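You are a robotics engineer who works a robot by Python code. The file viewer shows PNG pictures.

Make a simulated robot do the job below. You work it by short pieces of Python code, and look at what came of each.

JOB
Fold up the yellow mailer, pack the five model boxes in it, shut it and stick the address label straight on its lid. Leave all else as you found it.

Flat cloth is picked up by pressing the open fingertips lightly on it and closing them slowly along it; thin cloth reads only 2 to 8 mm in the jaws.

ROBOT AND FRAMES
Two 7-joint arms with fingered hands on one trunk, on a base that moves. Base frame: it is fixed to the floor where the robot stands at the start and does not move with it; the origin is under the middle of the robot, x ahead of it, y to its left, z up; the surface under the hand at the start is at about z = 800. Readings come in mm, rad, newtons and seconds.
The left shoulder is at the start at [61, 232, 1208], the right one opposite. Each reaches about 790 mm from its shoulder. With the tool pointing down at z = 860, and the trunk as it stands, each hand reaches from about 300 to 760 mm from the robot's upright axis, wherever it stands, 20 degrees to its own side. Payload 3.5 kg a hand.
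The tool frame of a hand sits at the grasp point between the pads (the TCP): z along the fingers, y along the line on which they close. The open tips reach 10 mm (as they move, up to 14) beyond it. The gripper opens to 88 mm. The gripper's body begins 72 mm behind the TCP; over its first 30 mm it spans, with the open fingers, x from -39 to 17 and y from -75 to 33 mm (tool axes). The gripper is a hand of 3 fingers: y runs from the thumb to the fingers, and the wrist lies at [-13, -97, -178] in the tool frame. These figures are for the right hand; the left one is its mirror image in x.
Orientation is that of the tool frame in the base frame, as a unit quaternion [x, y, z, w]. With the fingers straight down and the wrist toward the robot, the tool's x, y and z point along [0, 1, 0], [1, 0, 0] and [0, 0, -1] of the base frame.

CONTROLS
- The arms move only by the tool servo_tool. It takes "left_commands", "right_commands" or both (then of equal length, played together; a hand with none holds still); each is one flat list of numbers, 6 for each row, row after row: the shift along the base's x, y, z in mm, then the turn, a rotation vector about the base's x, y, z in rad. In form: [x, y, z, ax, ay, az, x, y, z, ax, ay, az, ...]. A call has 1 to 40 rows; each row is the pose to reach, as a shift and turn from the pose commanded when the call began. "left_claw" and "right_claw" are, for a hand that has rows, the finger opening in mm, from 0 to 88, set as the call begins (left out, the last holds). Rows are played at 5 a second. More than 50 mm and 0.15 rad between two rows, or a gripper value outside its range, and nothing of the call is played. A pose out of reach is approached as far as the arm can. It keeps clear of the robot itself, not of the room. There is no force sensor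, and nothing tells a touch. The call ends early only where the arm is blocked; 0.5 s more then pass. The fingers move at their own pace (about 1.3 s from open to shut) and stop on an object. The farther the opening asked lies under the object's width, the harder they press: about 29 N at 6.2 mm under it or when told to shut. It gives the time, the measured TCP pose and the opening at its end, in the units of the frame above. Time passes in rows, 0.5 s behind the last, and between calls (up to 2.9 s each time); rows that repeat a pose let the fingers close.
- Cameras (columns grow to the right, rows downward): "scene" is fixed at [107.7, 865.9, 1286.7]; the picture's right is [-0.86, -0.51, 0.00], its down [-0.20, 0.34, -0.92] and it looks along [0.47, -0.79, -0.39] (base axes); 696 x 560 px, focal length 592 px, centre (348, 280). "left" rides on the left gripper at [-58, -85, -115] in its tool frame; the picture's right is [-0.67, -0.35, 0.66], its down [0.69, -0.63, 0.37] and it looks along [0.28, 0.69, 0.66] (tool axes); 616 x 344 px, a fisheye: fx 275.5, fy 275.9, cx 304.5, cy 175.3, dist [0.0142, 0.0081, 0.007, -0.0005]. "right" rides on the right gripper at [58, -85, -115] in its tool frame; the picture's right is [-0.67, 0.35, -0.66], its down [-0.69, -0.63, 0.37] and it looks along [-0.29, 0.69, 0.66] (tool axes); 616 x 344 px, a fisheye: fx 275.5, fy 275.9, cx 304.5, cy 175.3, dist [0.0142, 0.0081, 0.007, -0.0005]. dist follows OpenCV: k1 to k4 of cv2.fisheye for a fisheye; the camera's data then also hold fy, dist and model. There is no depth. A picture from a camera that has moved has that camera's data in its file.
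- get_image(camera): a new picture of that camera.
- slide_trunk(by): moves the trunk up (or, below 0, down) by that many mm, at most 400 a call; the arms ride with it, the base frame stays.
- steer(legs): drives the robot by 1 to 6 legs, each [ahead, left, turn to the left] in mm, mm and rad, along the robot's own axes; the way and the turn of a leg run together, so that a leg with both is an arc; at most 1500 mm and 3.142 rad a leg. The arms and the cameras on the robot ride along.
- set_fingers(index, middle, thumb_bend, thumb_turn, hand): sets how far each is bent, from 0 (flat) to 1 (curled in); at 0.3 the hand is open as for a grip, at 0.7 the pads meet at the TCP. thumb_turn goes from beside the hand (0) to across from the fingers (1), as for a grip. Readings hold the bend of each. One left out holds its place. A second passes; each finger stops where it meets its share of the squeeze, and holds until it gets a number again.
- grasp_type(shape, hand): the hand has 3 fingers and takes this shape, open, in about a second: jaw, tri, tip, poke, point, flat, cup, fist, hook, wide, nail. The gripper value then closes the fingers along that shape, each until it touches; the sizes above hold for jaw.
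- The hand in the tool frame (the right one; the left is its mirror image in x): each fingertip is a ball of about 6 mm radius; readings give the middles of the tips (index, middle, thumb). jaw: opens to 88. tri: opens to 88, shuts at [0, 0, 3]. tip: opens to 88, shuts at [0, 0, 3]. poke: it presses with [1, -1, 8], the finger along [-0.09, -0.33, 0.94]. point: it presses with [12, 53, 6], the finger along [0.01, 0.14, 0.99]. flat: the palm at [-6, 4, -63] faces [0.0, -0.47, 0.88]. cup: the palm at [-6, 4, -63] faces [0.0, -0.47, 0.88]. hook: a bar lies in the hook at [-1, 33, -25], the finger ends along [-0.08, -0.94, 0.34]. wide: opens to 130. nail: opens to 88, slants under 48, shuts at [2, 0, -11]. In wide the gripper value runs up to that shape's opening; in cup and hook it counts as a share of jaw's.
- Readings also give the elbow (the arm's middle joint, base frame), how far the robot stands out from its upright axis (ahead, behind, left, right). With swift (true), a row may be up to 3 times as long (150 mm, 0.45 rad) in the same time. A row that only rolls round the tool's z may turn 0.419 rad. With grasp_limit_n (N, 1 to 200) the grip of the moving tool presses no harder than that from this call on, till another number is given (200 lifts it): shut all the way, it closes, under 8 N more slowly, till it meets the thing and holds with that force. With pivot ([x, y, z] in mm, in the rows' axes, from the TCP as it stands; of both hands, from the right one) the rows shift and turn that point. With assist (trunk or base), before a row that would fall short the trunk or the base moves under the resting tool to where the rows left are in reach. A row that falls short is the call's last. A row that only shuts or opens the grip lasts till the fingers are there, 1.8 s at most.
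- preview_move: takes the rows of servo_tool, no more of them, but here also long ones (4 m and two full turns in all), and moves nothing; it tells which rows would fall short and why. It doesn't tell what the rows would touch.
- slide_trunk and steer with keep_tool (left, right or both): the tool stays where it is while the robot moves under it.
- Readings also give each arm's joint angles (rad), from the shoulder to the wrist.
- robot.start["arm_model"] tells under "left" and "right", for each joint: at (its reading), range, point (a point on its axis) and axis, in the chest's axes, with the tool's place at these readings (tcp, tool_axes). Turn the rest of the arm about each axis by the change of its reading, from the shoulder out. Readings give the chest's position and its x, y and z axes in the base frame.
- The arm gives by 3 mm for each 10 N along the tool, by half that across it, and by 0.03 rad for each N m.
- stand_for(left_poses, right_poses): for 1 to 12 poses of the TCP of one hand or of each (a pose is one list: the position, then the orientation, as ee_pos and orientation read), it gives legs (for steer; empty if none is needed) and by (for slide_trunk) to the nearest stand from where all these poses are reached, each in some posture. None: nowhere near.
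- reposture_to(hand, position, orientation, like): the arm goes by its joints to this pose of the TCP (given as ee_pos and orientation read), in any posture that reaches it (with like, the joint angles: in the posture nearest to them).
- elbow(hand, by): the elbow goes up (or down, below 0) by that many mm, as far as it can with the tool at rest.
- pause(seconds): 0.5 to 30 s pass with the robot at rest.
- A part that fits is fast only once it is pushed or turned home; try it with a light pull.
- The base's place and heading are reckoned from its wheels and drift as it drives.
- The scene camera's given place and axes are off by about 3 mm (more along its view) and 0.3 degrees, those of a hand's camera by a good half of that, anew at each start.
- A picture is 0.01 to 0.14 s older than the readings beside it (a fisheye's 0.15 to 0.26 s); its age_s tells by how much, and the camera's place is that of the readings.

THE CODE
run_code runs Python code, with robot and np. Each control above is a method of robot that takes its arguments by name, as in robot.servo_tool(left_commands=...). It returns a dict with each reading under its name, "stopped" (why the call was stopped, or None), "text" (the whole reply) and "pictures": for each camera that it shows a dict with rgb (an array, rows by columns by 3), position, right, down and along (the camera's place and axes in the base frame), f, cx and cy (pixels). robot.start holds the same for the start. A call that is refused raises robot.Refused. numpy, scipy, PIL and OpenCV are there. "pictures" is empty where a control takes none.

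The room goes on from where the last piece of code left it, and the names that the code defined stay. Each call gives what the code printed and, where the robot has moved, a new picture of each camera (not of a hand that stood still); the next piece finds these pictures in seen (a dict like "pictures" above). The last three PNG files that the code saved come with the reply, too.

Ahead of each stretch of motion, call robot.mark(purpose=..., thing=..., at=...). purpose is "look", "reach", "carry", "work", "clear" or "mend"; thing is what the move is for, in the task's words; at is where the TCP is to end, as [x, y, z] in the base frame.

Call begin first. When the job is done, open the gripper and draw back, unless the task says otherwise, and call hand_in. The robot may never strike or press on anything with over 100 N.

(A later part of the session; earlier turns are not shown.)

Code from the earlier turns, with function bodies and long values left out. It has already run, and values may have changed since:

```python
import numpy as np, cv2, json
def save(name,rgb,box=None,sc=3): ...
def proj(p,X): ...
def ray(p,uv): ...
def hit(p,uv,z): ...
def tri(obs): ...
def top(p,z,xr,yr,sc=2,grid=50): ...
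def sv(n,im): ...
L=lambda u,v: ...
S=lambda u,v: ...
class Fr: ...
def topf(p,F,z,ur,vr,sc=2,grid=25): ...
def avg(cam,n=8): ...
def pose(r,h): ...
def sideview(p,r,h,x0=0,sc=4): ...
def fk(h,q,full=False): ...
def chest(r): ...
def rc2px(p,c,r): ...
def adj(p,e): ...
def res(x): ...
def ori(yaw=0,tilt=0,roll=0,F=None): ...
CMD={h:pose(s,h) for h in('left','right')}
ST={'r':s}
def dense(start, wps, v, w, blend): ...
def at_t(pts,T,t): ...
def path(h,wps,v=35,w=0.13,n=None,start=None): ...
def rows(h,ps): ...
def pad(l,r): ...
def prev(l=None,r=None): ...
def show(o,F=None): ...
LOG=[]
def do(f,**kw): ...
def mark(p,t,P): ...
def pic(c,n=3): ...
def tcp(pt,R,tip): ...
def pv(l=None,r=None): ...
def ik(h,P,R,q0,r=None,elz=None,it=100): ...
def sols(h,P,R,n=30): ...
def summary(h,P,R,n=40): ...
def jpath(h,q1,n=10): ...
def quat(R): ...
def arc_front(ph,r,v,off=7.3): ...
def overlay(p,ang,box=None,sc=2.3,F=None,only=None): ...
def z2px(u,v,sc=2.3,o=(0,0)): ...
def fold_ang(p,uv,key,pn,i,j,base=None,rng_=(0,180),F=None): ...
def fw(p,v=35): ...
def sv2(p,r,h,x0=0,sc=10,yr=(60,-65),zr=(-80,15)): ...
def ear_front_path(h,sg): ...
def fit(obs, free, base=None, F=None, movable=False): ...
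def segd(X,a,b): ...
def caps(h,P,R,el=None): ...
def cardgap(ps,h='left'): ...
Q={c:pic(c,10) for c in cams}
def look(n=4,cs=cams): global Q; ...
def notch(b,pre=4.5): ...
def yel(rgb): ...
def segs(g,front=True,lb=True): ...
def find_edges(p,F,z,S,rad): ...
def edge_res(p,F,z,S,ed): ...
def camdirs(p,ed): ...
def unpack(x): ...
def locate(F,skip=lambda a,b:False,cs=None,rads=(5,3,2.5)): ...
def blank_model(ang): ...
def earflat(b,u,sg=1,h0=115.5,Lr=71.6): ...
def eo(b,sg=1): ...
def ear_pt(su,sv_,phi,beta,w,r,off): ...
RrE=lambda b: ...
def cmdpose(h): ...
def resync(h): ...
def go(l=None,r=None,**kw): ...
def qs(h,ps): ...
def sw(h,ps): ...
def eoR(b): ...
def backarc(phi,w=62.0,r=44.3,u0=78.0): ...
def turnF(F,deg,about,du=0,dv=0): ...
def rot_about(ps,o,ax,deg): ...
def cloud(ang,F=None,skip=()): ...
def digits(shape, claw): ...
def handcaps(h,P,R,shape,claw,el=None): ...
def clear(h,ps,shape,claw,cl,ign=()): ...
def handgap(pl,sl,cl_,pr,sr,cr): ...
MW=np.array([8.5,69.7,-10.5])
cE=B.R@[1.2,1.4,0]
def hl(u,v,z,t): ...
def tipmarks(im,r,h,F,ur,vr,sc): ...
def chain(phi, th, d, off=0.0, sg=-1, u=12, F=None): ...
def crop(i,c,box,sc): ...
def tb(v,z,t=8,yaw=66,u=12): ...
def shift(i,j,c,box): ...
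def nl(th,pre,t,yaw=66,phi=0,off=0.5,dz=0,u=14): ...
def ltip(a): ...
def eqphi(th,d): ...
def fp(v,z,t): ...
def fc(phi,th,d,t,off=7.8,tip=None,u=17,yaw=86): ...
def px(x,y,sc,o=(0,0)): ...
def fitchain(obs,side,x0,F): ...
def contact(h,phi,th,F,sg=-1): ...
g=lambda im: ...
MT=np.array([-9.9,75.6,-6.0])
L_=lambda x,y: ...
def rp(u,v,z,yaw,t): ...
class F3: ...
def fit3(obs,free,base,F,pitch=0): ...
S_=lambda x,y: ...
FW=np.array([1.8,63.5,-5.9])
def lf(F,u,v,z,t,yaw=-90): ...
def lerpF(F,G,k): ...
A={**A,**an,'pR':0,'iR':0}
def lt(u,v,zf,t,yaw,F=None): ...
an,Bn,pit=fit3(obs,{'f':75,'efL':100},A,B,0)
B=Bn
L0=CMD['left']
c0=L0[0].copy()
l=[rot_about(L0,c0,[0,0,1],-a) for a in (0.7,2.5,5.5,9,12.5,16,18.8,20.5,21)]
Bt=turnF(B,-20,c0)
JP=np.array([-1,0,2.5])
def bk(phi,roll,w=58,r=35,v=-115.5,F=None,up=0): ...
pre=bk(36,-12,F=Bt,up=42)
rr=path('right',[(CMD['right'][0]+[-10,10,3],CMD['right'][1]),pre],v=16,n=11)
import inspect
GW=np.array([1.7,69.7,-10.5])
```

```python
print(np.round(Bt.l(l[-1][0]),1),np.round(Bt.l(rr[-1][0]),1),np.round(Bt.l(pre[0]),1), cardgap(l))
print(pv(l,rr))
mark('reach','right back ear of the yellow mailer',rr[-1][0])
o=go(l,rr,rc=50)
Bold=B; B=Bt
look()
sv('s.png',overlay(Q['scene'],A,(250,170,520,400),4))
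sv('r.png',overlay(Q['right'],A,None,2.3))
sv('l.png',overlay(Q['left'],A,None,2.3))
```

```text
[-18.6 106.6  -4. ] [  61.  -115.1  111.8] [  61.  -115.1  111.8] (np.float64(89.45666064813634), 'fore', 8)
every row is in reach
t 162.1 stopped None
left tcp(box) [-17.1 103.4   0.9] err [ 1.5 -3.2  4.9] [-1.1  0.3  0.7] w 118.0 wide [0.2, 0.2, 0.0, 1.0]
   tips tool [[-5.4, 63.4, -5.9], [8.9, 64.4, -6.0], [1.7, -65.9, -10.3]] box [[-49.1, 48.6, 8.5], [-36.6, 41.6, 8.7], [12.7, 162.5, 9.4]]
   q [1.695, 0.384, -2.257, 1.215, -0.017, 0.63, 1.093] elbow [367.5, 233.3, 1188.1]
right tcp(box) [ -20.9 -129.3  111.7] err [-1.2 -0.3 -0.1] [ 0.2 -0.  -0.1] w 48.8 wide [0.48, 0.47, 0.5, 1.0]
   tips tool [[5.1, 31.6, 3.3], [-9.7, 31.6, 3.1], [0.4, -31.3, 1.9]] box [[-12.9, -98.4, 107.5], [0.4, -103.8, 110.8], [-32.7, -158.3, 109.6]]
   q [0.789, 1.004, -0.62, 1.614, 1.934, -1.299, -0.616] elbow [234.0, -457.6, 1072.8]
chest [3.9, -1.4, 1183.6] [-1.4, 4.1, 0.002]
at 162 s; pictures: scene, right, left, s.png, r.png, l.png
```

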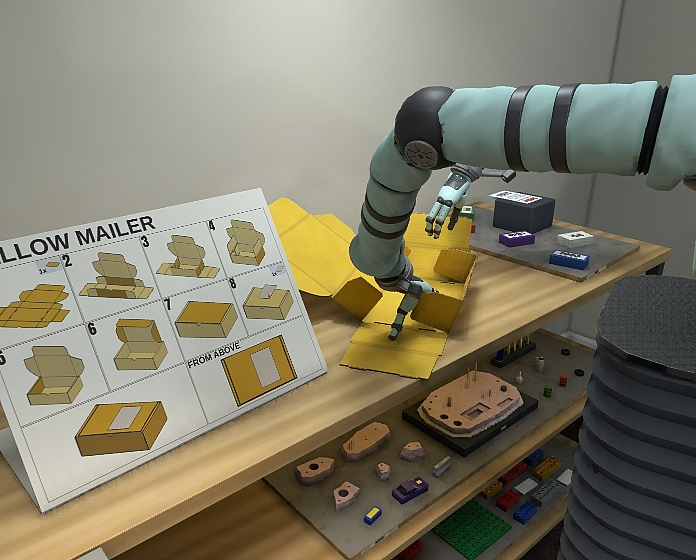

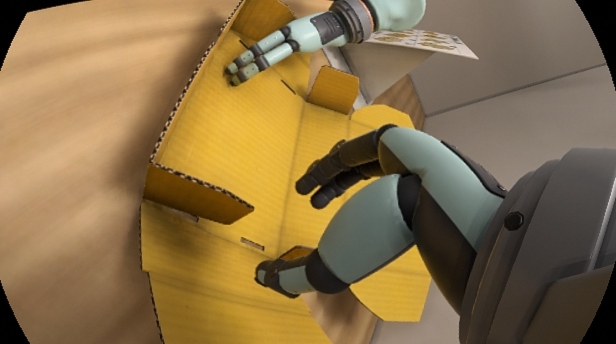

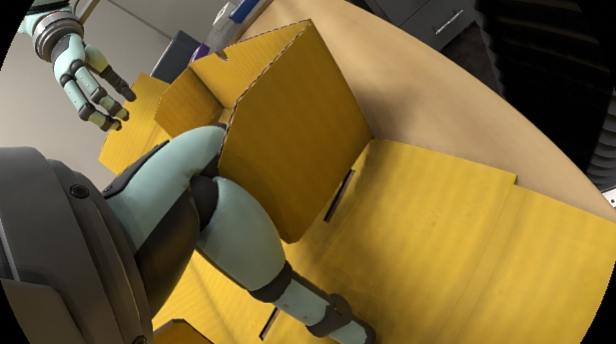

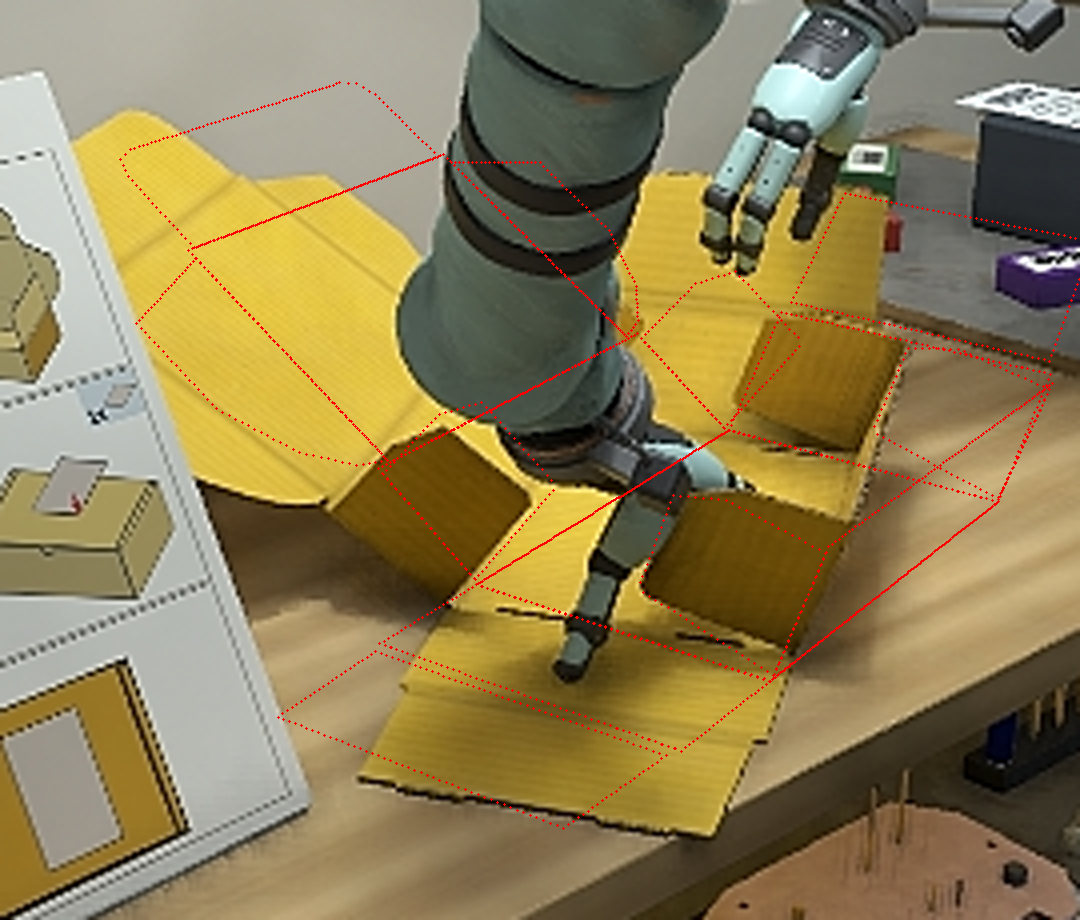

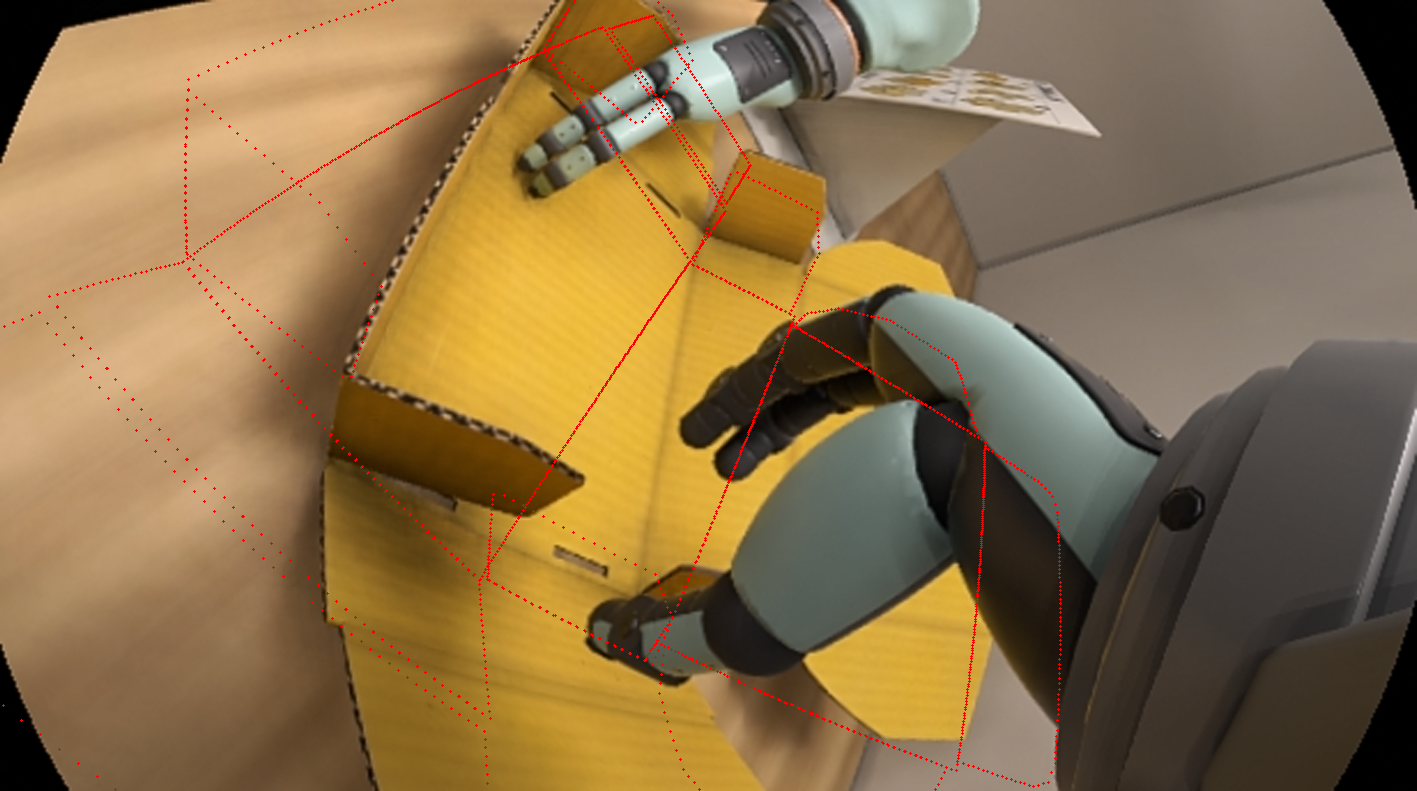

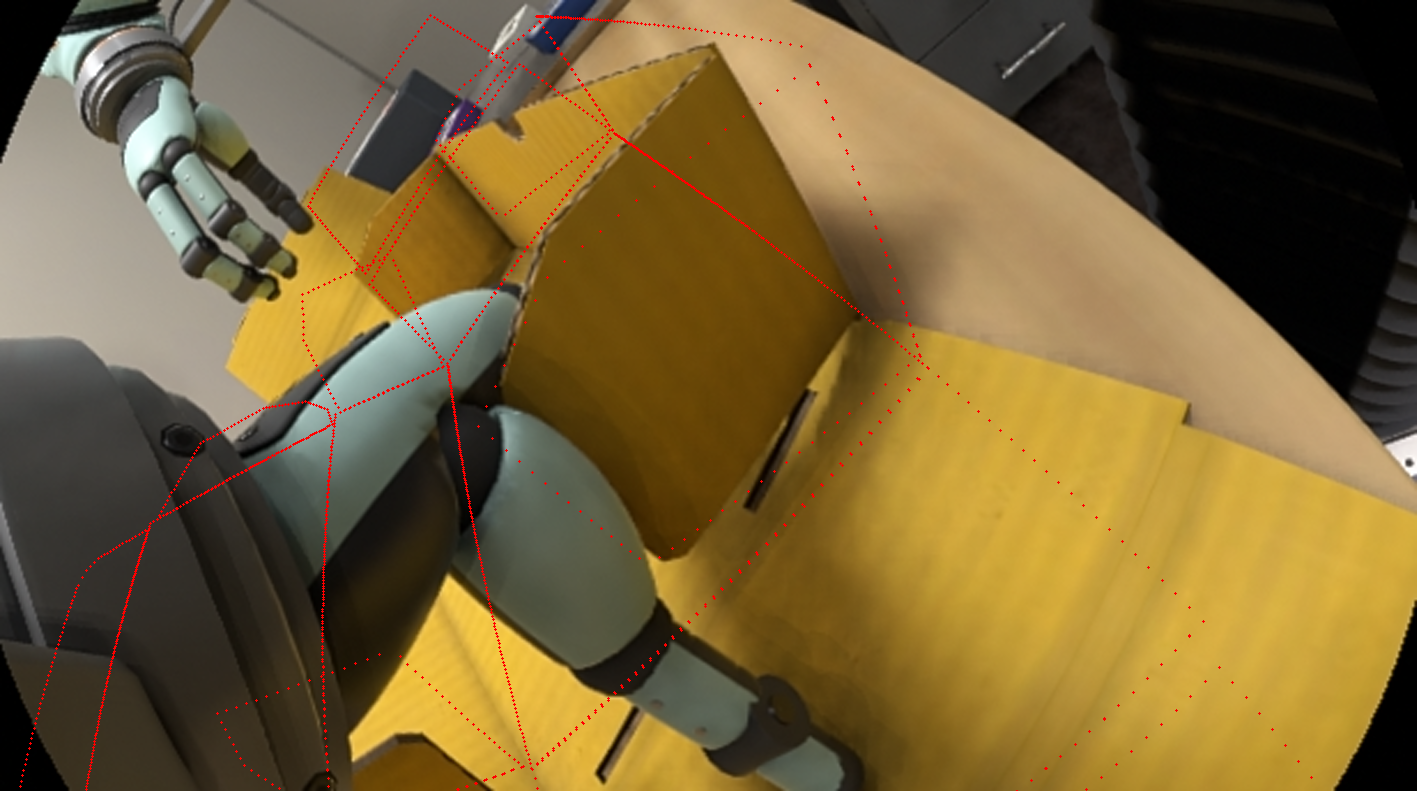

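```python
B=Bold
sv('s.png',overlay(Q['scene'],A,(250,170,520,400),4))
sv('r.png',overlay(Q['right'],A,None,2.3))
sv('l.png',overlay(Q['left'],A,None,2.3))
for F,nm in((B,'now'),(turnF(B,-10,B.w(-18,105,0)),'-10'),(Bt,'Bt')):
    BR=F
    ps=[bk(36,-12,F=F,up=42),bk(36,-12,F=F),bk(60,-20,F=F),bk(88,-30,F=F)]
    ps2=[fc(46,0,58,0),fc(90,10,55,0),fc(90,50,50,10),fc(90,90,48,28),fc(90,150,40,10)]
    print(nm,sw('right',ps),sw('right',ps2)); print(pv(r=ps)); print(pv(r=ps[:1]+ps2))
    pl=[tcp(F.w(0,115,150),ori(-40,2,0,F),GW),tcp(F.w(32,115.5,75),ori(38,2,0,F),GW)]
    print(sw('left',pl),pv(l=pl))
print(robot.start['arm_model']['right'])
```

```text
now [556. 573. 530. 495.] [623. 560. 565. 603. 588.]
every row is in reach
right hand would fall short: row 2, 3, 5 (row 2: the arm is stretched; short by 62.0 mm and 0.07 rad; another posture of the arm reaches the last pose; with assist the robot looks for a place from which the rows are in reach)
[327. 513.] every row is in reach
-10 [506. 525. 481. 445.] [580. 528. 539. 581. 563.]
every row is in reach
every row is in reach
[336. 493.] every row is in reach
Bt [454. 474. 430. 396.] [533. 493. 510. 556. 535.]
every row is in reach
every row is in reach
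[352. 471.] every row is in reach
{'at': [0.38345, 2.5494, -0.99047, 2.40943, 0.25185, -0.01326, 1.89403], 'range': [[-1.15192, 2.96706], [-0.40143, 2.56563], [-2.56563, 2.56563], [0.03491, 2.51327], [-2.86234, 2.86234], [-2.86234, 2.86234], [-3.00197, 3.00197]], 'point': [[37.4, -171.3, 1.3], [44.9, -238.2, 2.8], [23.5, -289.8, 73.8], [-4.6, -427.9, 233.1], [69.1, -451.3, 176.4], [201.0, -449.4, 33.7], [238.5, -449.5, -6.6]], 'axis': [[-0.0007, -0.9549, 0.2969], [-0.9267, -0.1109, -0.3591], [-0.2365, -0.5705, 0.7865], [0.6148, 0.5389, 0.5758], [0.6789, 0.0099, -0.7342], [0.9418, 0.2752, 0.1933], [0.6816, -0.001, -0.7318]], 'slides': [False, False, False, False, False, False, False], 'tcp': [315.9, -436.9, -133.2], 'tool_axes': [[0.0001, 1.0, -0.0013], [0.9946, 0.0001, 0.1039], [0.1039, -0.0013, -0.9946]]}
at 162 s; pictures: scene, s.png, r.png, l.png
```

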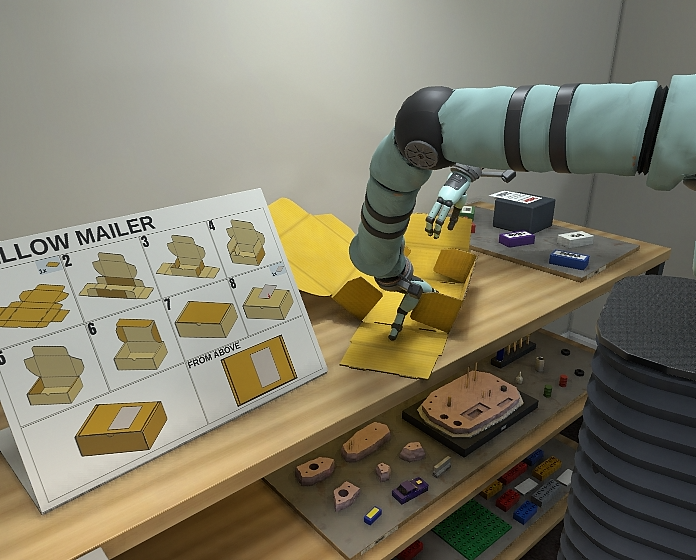

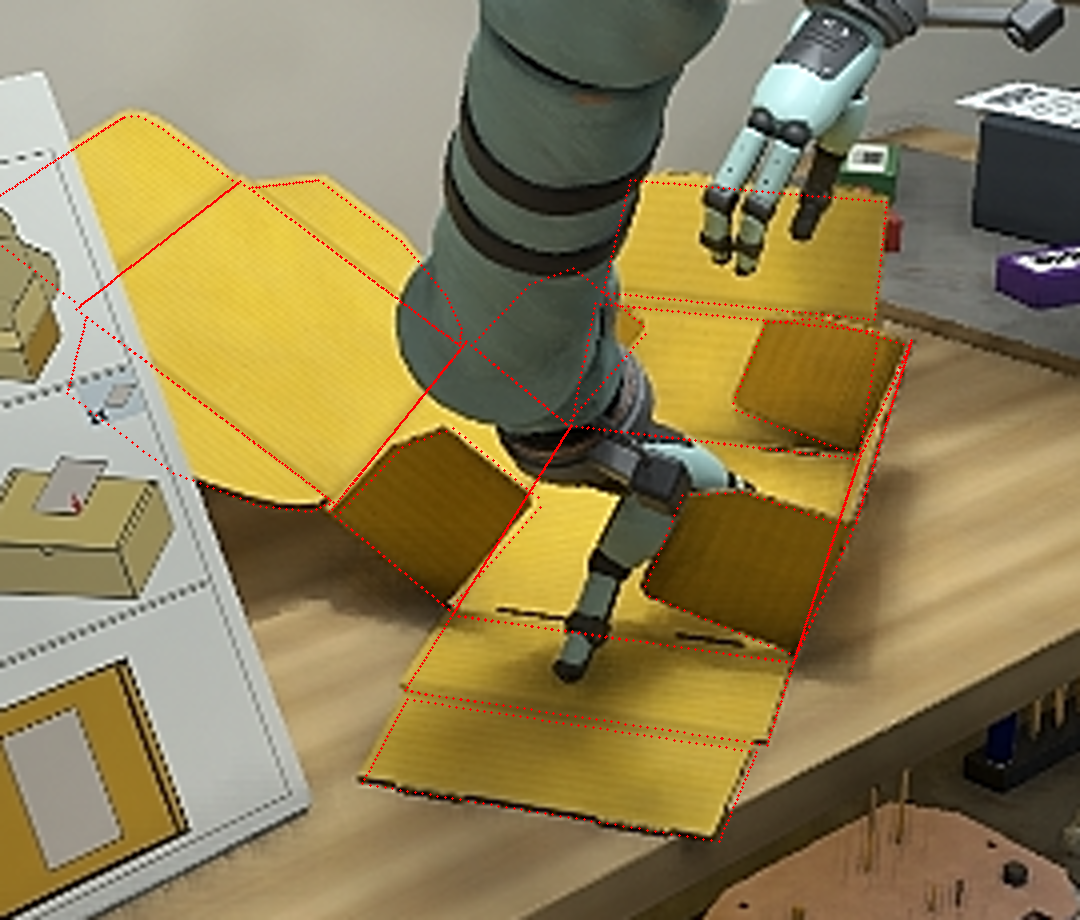

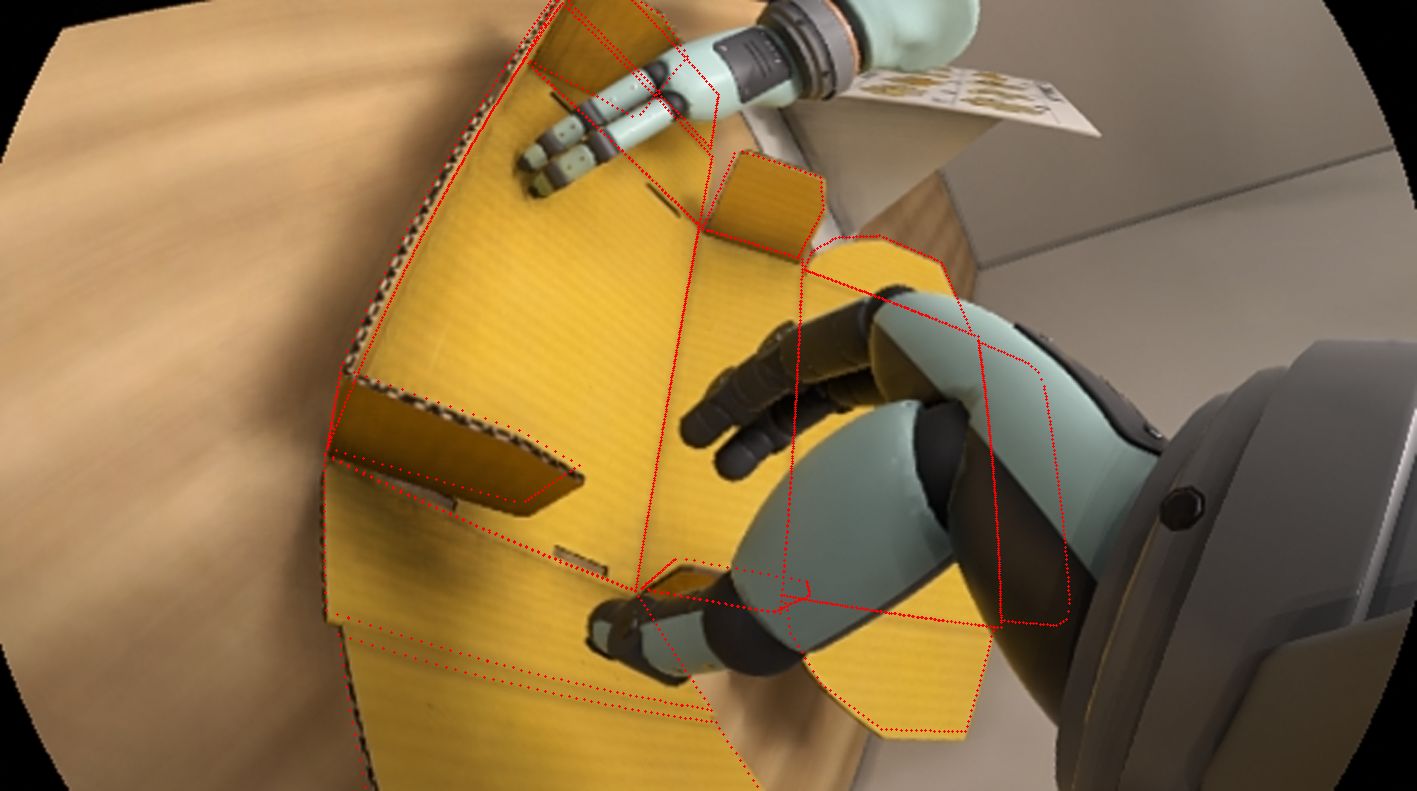

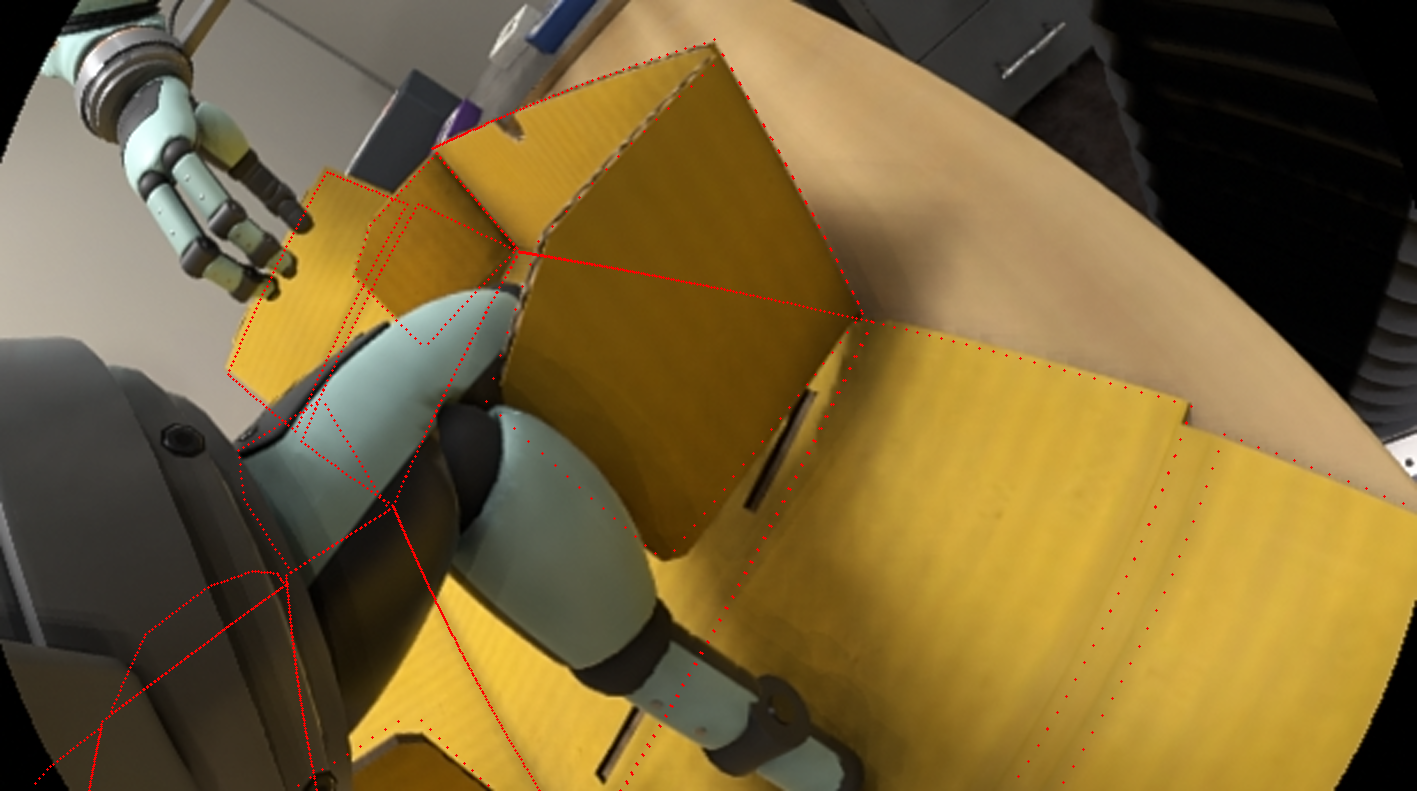

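```python
Bn=Fr(*(B.w(-70,0,0)[:2]),B.a)
BR=Bn
P,R=CMD['left']; l=path('left',[(P+Bn.o-B.o,R)],v=14)
pre=bk(36,-12,F=Bn,up=42)
rr=path('right',[pre],n=len(l))
print(len(l),pv(l,rr),cardgap(l))
ps2=[fc(46,0,58,0),fc(90,10,55,0),fc(90,50,50,10),fc(90,90,48,28),fc(90,150,40,10)]
print(sw('right',ps2),pv(r=[pre]+ps2))
pl=[tcp(Bn.w(0,115,150),ori(-40,2,0,Bn),GW),tcp(Bn.w(32,115.5,75),ori(38,2,0,Bn),GW)]
print(sw('left',pl),pv(l=pl))
mark('carry','yellow mailer blank, nearer to the robot',l[-1][0])
B=Bn
o=go(l,rr)
look()
sv('s.png',overlay(Q['scene'],A,(280,170,550,400),4))
sv('r.png',overlay(Q['right'],A,None,2.3))
sv('l.png',overlay(Q['left'],A,None,2.3))
```

```text
5 every row is in reach (np.float64(101.18660972922487), 'fore', 0)
[570. 500. 506. 548. 532.] every row is in reach
[277. 482.] left hand would fall short: row 2 (row 2: joint 7 at its end (1 is at the shoulder); short by 55.0 mm and 0.628 rad; the last pose is in reach with the trunk moved by -50.0 mm; with assist the robot looks for a place from which the rows are in reach)
t 164.3 stopped None
left tcp(box) [-15.5 102.6   1.4] err [ 3.1 -4.   5.4] [-1.4  0.3  0.7] w 118.9 wide [0.2, 0.21, 0.0, 1.0]
   tips tool [[-5.4, 63.4, -5.9], [8.9, 64.4, -6.0], [0.0, -66.8, -9.2]] box [[-47.5, 47.8, 9.4], [-35.0, 40.8, 9.6], [13.2, 163.2, 8.3]]
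   q [1.728, 0.435, -2.222, 1.529, 0.054, 0.333, 1.162] elbow [365.3, 242.0, 1202.1]
right tcp(box) [  61.  -115.3  111.6] err [ 0.  -0.2 -0.2] [ 0.1 -0.  -0.2] w 48.8 wide [0.48, 0.47, 0.5, 1.0]
   tips tool [[5.1, 31.6, 3.3], [-9.7, 31.6, 3.1], [0.4, -31.3, 1.9]] box [[58.0, -83.6, 107.4], [72.4, -84.1, 110.6], [59.9, -146.6, 109.6]]
   q [0.897, 0.901, -0.648, 1.41, 2.178, -1.555, -0.927] elbow [263.5, -428.3, 1071.1]
chest [4.2, -0.3, 1183.6] [-1.4, 4.1, 0.002]
at 164 s; pictures: scene, right, left, s.png, r.png, l.png
```

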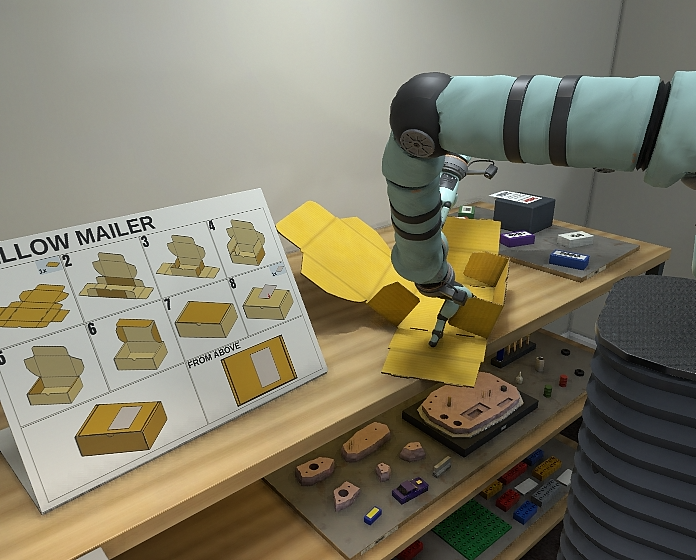

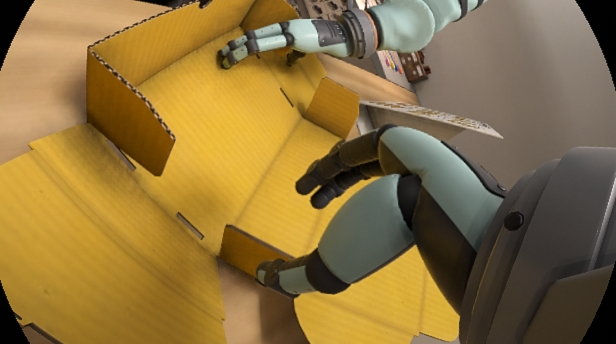

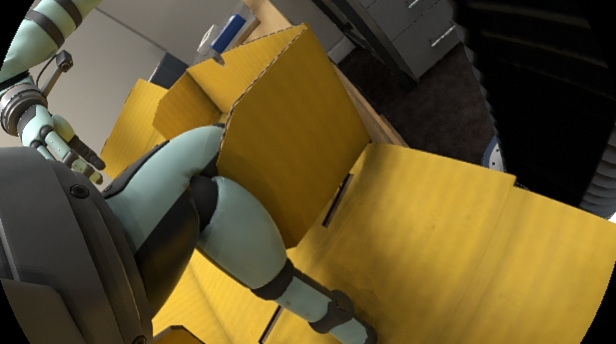

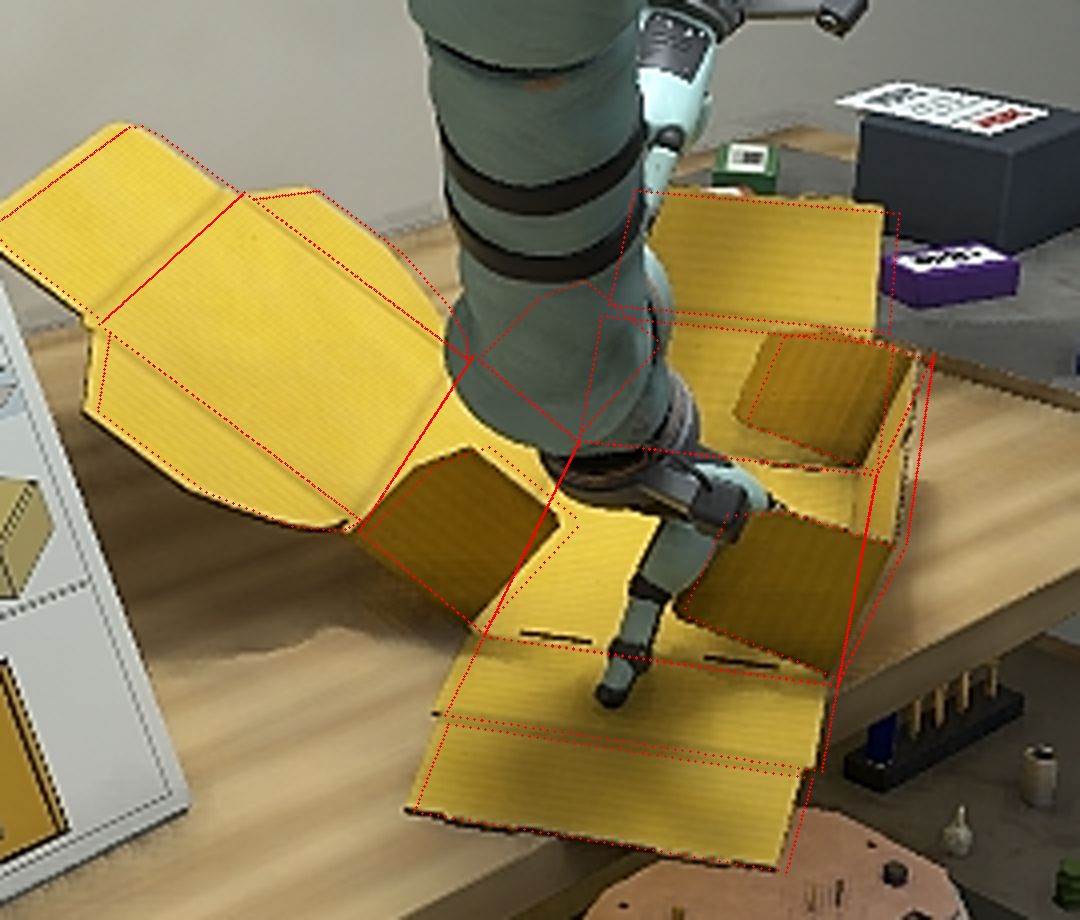

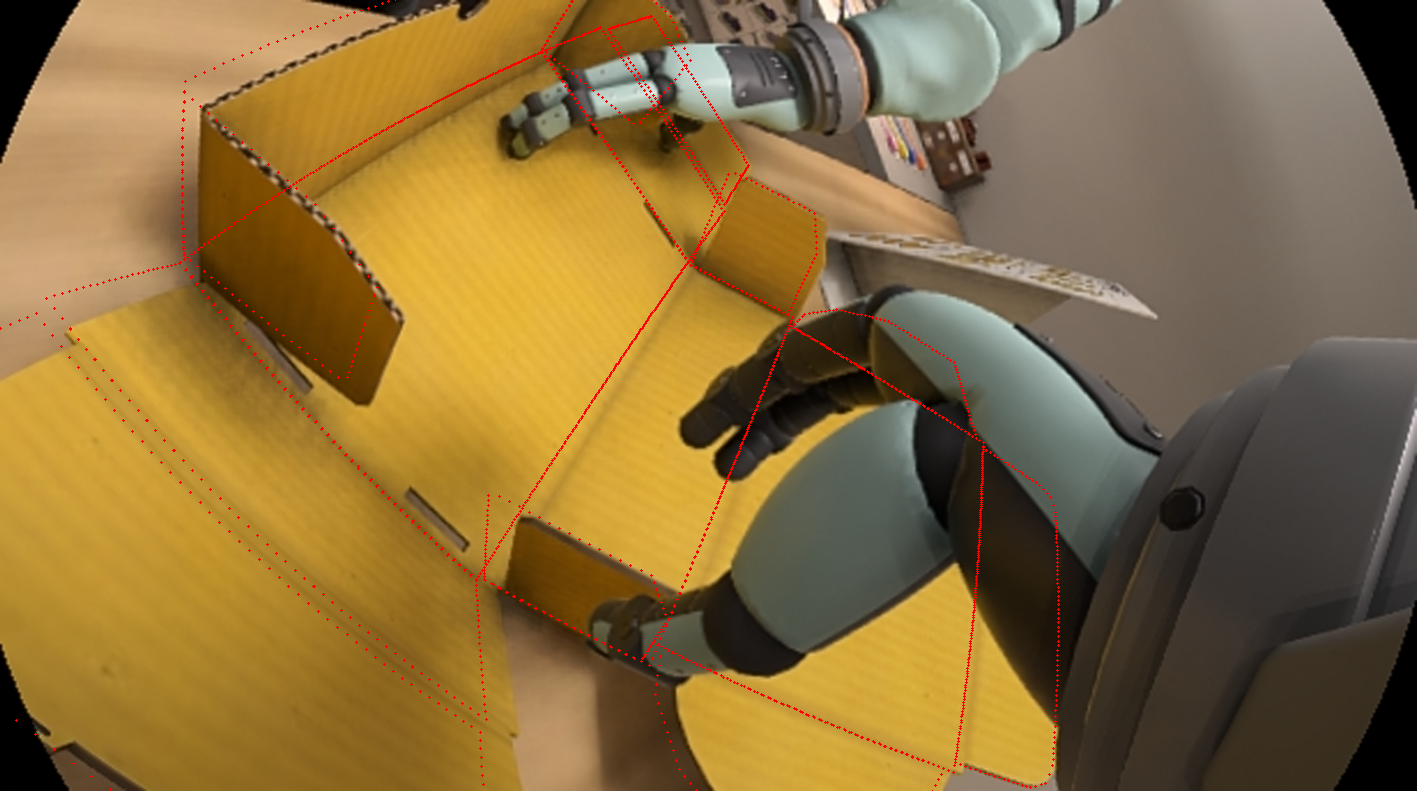

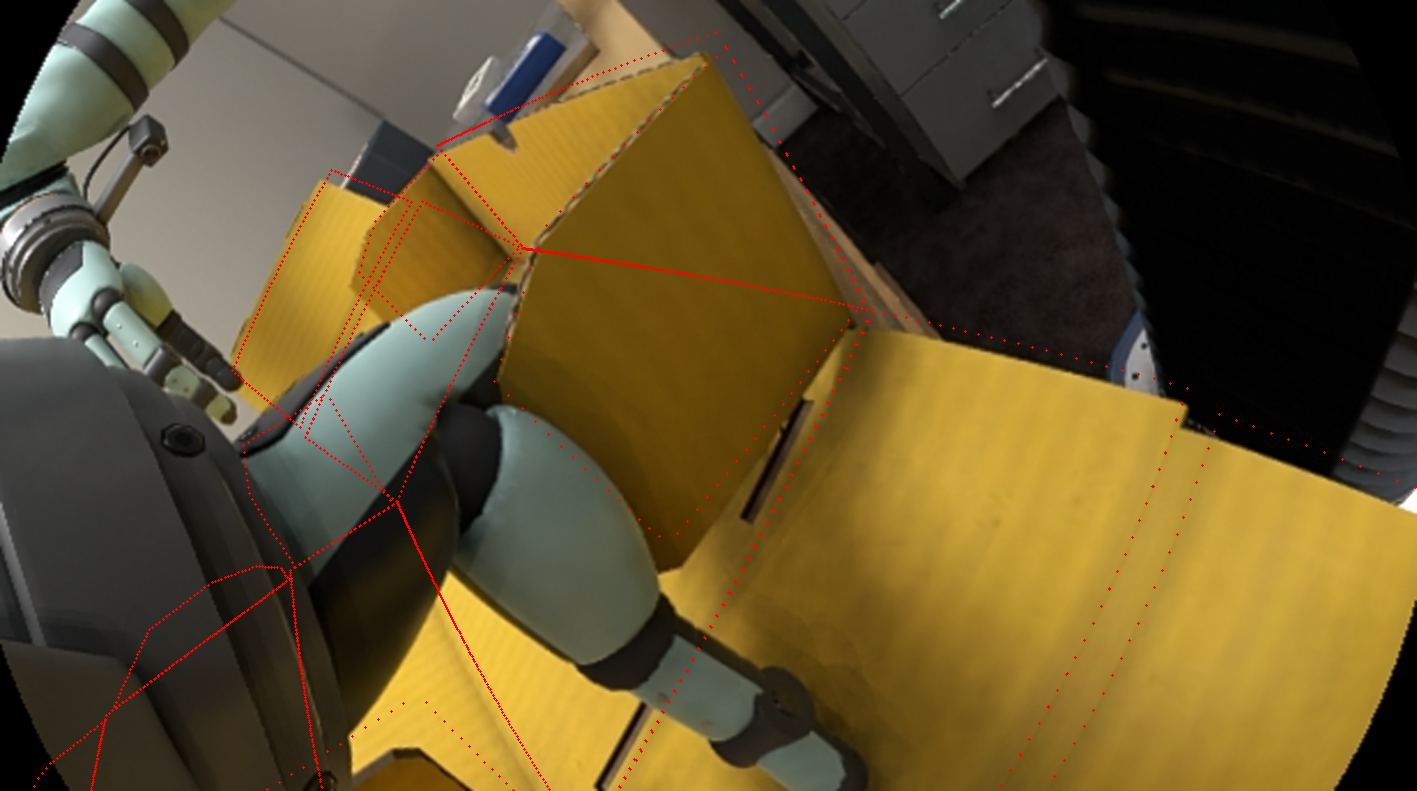

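```python
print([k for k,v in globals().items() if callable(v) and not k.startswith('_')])
r_=Q['right']; l_=Q['left']; s_=Q['scene']
pR=lambda x,y:(np.array([x,y])+.5)/2.3-.5
pS=lambda x,y:(np.array([x,y])+.5)/4-.5+[280,170]
obs=[(r_,pR(200,282),'base',0),(r_,pR(502,594),'base',3),(r_,pR(693,264),'base',2),(r_,pR(204,107),'f',1),(r_,pR(68,332),'sR',1),(r_,pR(516,735),'sR',2),
     (r_,pR(524,517),'ebR',2),(r_,pR(402,320),'efR',3),(r_,pR(368,404),'efR',2),(r_,pR(750,178),'ebL',2),(r_,pR(790,318),'b',2),
     (s_,pS(405,811),'iL',2),(s_,pS(776,868),'iL',1),(s_,pS(432,714),'sL',2),(s_,pS(556,522),'ebL',2),(l_,pR(1186,406),'sL',1),(l_,pR(704,55),'f',2)]
ang,Fn,pt=fit3(obs,{k:A[k] for k in('f','b','sR','ebR','efR','ebL')},A,B)
print(Fn.o,np.degrees(Fn.a))
obsr=[o for o in obs if o[0] is r_]
angr,Fr_,pt=fit3(obsr,{k:A[k] for k in('f','b','sR','ebR','efR','ebL')},A,B)
print(Fr_.o,np.degrees(Fr_.a))
print(robot.start['arm_model']['left'])
```

```text
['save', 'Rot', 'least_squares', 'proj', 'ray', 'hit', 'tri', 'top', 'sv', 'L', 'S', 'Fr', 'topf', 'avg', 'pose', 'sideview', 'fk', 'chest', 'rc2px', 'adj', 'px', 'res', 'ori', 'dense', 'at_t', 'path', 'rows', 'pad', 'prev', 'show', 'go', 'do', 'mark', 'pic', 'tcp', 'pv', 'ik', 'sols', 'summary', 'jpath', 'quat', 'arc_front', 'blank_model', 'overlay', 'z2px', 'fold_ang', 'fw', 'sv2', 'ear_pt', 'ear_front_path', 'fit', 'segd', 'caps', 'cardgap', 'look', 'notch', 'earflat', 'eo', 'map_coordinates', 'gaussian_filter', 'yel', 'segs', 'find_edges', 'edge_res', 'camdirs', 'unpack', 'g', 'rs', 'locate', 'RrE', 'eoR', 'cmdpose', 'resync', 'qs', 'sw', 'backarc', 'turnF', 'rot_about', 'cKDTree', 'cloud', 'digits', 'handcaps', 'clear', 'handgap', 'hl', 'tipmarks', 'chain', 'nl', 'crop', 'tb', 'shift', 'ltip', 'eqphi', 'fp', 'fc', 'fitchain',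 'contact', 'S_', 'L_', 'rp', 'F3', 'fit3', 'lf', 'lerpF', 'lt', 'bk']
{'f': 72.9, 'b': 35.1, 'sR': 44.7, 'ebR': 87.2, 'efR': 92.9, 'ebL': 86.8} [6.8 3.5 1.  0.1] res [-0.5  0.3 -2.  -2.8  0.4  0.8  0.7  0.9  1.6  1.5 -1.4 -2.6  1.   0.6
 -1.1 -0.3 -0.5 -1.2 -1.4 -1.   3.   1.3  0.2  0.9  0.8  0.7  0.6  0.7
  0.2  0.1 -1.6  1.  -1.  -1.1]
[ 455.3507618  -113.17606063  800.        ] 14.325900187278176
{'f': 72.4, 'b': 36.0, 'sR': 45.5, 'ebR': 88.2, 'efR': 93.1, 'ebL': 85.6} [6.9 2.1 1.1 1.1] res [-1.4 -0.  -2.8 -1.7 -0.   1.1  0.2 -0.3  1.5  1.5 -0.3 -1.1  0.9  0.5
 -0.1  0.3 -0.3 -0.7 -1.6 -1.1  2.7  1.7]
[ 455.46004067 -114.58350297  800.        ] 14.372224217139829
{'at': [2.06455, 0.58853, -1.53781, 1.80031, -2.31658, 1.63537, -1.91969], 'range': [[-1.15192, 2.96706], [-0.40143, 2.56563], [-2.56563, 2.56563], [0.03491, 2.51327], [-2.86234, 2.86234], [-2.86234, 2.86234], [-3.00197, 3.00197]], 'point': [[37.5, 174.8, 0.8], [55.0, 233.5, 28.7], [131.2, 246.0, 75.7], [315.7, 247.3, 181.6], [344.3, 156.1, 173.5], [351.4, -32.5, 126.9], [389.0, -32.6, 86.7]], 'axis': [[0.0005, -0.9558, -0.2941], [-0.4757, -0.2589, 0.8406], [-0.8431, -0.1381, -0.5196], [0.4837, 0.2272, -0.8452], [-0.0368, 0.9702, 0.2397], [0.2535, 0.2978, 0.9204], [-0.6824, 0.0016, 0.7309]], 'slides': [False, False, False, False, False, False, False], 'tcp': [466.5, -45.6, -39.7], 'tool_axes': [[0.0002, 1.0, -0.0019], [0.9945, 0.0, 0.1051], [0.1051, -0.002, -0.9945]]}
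at 164 s; pictures: none, as the robot has not moved
```

```python
A.update(ang); B=Fn
```

```text
at 164 s; pictures: none, as the robot has not moved
```

```python
for yaw in (20,38):
    ps=tcp(B.w(32,115.5,75),ori(yaw,2,0,B),GW); print(yaw,np.round(ps[0]),sw('left',[ps])); summary('left',*ps,n=60)
P0,R0_=CMD['left']
up=(P0+[0,0,100],R0_)
tg=tcp(B.w(10,115.5,110),ori(38,2,0,B),GW)
mid=(B.w(-40,90,125),ori(-40,0,0,B))
l=path('left',[up,mid,tg,tcp(B.w(32,115.5,75),ori(38,2,0,B),GW)],v=40,w=0.14)
print(len(l)); print(np.round(qs('left',l),2)); print(pv(l=l))
# earlier two-wall hold from the log
for i,o in enumerate(LOG):
    if o.get('left_shape')=='wide' and o['left_grip_width']>124: print(i,o['clock'],np.round(pose(o,'left')[0]),np.round(np.degrees(np.arctan2(*pose(o,'left')[1][1::-1,1]))),o['left_joint angles'],o['left_fingertips'])
```

```text
20 [402. -34. 862.] [434.]
   -1 [ 1.12  0.15 -1.28  1.69  1.73 -2.86 -2.89] [ 314.  206. 1027.]
   -1 [ 1.12  0.15 -1.28  1.69  1.73 -2.86 -2.89] [ 314.  206. 1027.]
   -1 [ 1.12  0.15 -1.28  1.69  1.73 -2.86 -2.89] [ 314.  206. 1027.]
38 [417. -49. 862.] [485.]
23
[[ 1.84  0.45 -2.25  1.6   0.07  0.35  1.21]
 [ 1.95  0.49 -2.26  1.67  0.08  0.38  1.24]
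 [ 2.01  0.52 -2.26  1.74  0.13  0.33  1.3 ]
 [ 2.02  0.54 -2.25  1.8   0.22  0.18  1.4 ]
 [ 2.03  0.55 -2.23  1.87  0.32  0.02  1.49]
 [ 2.03  0.56 -2.21  1.92  0.42 -0.13  1.59]
 [ 2.03  0.57 -2.18  1.97  0.51 -0.29  1.69]
 [ 2.03  0.56 -2.15  2.01  0.61 -0.45  1.8 ]
 [ 2.03  0.55 -2.12  2.05  0.7  -0.6   1.93]
 [ 2.04  0.53 -2.1   2.07  0.79 -0.75  2.06]
 [ 2.05  0.5  -2.07  2.08  0.9  -0.88  2.19]
 [ 2.07  0.46 -2.05  2.08  1.01 -1.    2.33]
 [ 2.08  0.4  -2.04  2.07  1.11 -1.1   2.46]
 [ 2.1   0.35 -2.04  2.04  1.22 -1.19  2.59]
 [ 2.11  0.29 -2.04  2.    1.34 -1.26  2.7 ]
 [ 2.13  0.23 -2.03  1.95  1.47 -1.31  2.81]
 [ 2.15  0.17 -2.04  1.89  1.59 -1.36  2.89]
 [ 2.16  0.12 -2.04  1.83  1.72 -1.39  2.97]
 [ 2.23  0.03 -2.1   1.75  1.87 -1.33  3.  ]
 [ 2.31 -0.06 -2.16  1.67  2.04 -1.25  3.  ]
 [ 2.34 -0.13 -2.21  1.59  2.22 -1.24  3.  ]
 [ 2.35 -0.19 -2.25  1.5   2.39 -1.26  3.  ]
 [ 2.24 -0.23 -2.33  1.4   2.34 -1.24  2.97]]
left hand would fall short: row 19, 20, 21, 22, 23 (row 19: the arm would meet the robot's body; short by 1.0 mm and 0.052 rad; the last pose is in reach with the trunk moved by -50.0 mm; with assist the robot looks for a place from which the rows are in reach)
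27 69.6 [543. -56. 924.] -72.0 [1.913, 0.422, -2.112, 1.267, -0.503, 0.421, 2.232] [[-4.8, 69.3, -10.1], [8.1, 68.6, -9.9], [-0.3, -69.4, -10.5]]
43 114.7 [439. -13. 877.] 6.0 [1.965, 0.295, -2.1, 1.881, 1.272, -1.34, 2.8] [[-4.6, 69.3, -11.7], [8.5, 69.7, -10.5], [0.4, -70.4, -11.2]]
44 116.6 [468. -13. 860.] 5.0 [1.864, 0.323, -2.059, 1.77, 1.223, -1.332, 2.681] [[-4.6, 69.3, -11.7], [8.5, 69.7, -10.5], [0.4, -70.4, -11.2]]
45 117.7 [467. -11. 858.] 6.0 [1.857, 0.326, -2.054, 1.756, 1.241, -1.311, 2.646] [[-4.6, 69.3, -11.7], [10.1, 71.2, -12.0], [-0.2, -71.5, -13.2]]
46 119.7 [467. -11. 859.] 6.0 [1.857, 0.326, -2.054, 1.756, 1.237, -1.318, 2.656] [[-4.6, 69.3, -11.7], [9.6, 70.8, -11.1], [-0.2, -71.5, -13.2]]
47 121.5 [467. -15. 860.] 6.0 [1.854, 0.321, -2.047, 1.749, 1.241, -1.314, 2.642] [[-4.6, 69.3, -11.7], [10.6, 71.5, -11.1], [1.4, -70.0, -13.2]]
48 125.9 [468. -16. 860.] 6.0 [1.855, 0.321, -2.047, 1.747, 1.241, -1.319, 2.646] [[-4.6, 69.3, -11.7], [8.7, 70.1, -10.8], [0.6, -70.4, -11.9]]
49 128.4 [468. -16. 860.] 6.0 [1.854, 0.325, -2.047, 1.749, 1.239, -1.316, 2.642] [[-4.6, 69.3, -11.7], [9.6, 69.6, -11.6], [0.6, -70.4, -11.9]]
50 130.6 [468. -15. 860.] 6.0 [1.852, 0.321, -2.047, 1.745, 1.237, -1.318, 2.644] [[-4.6, 69.3, -11.7], [8.8, 69.9, -10.8], [0.6, -70.4, -11.9]]
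51 133.3 [468. -15. 860.] 5.0 [1.85, 0.323, -2.047, 1.744, 1.237, -1.311, 2.634] [[-4.6, 69.3, -11.7], [8.6, 70.4, -11.0], [-1.1, -70.7, -13.4]]
52 134.0 [468. -16. 860.] 5.0 [1.85, 0.323, -2.049, 1.745, 1.236, -1.312, 2.639] [[-4.6, 69.3, -11.7], [10.8, 69.9, -9.8], [-1.5, -69.8, -12.4]]
53 136.0 [469. -15. 860.] 5.0 [1.854, 0.321, -2.049, 1.747, 1.237, -1.318, 2.644] [[-4.6, 69.3, -11.7], [9.5, 70.1, -10.2], [-1.4, -70.4, -13.2]]
54 137.2 [469. -15. 860.] 5.0 [1.852, 0.323, -2.047, 1.745, 1.237, -1.314, 2.639] [[-4.6, 69.3, -11.7], [9.0, 70.1, -10.7], [-1.2, -69.9, -11.5]]
55 139.9 [469. -12. 860.] 5.0 [1.822, 0.389, -2.037, 1.799, 1.126, -1.274, 2.691] [[-4.6, 69.3, -11.7], [8.1, 70.1, -11.3], [-3.1, -70.2, -11.6]]
56 141.7 [470.  -6. 863.] 6.0 [1.785, 0.468, -2.018, 1.845, 1.021, -1.216, 2.717] [[-4.6, 69.3, -11.7], [8.7, 71.6, -10.0], [-0.8, -69.7, -12.0]]
57 144.6 [470. -13. 860.] 6.0 [1.848, 0.346, -2.051, 1.77, 1.199, -1.299, 2.669] [[-4.6, 69.3, -11.7], [8.1, 70.5, -10.5], [-1.3, -70.5, -12.2]]
58 147.4 [468. -13. 854.] 6.0 [1.838, 0.347, -2.049, 1.763, 1.206, -1.278, 2.651] [[-4.6, 69.3, -11.7], [9.3, 69.4, -9.8], [-2.2, -69.7, -13.4]]
at 164 s; pictures: scene
```

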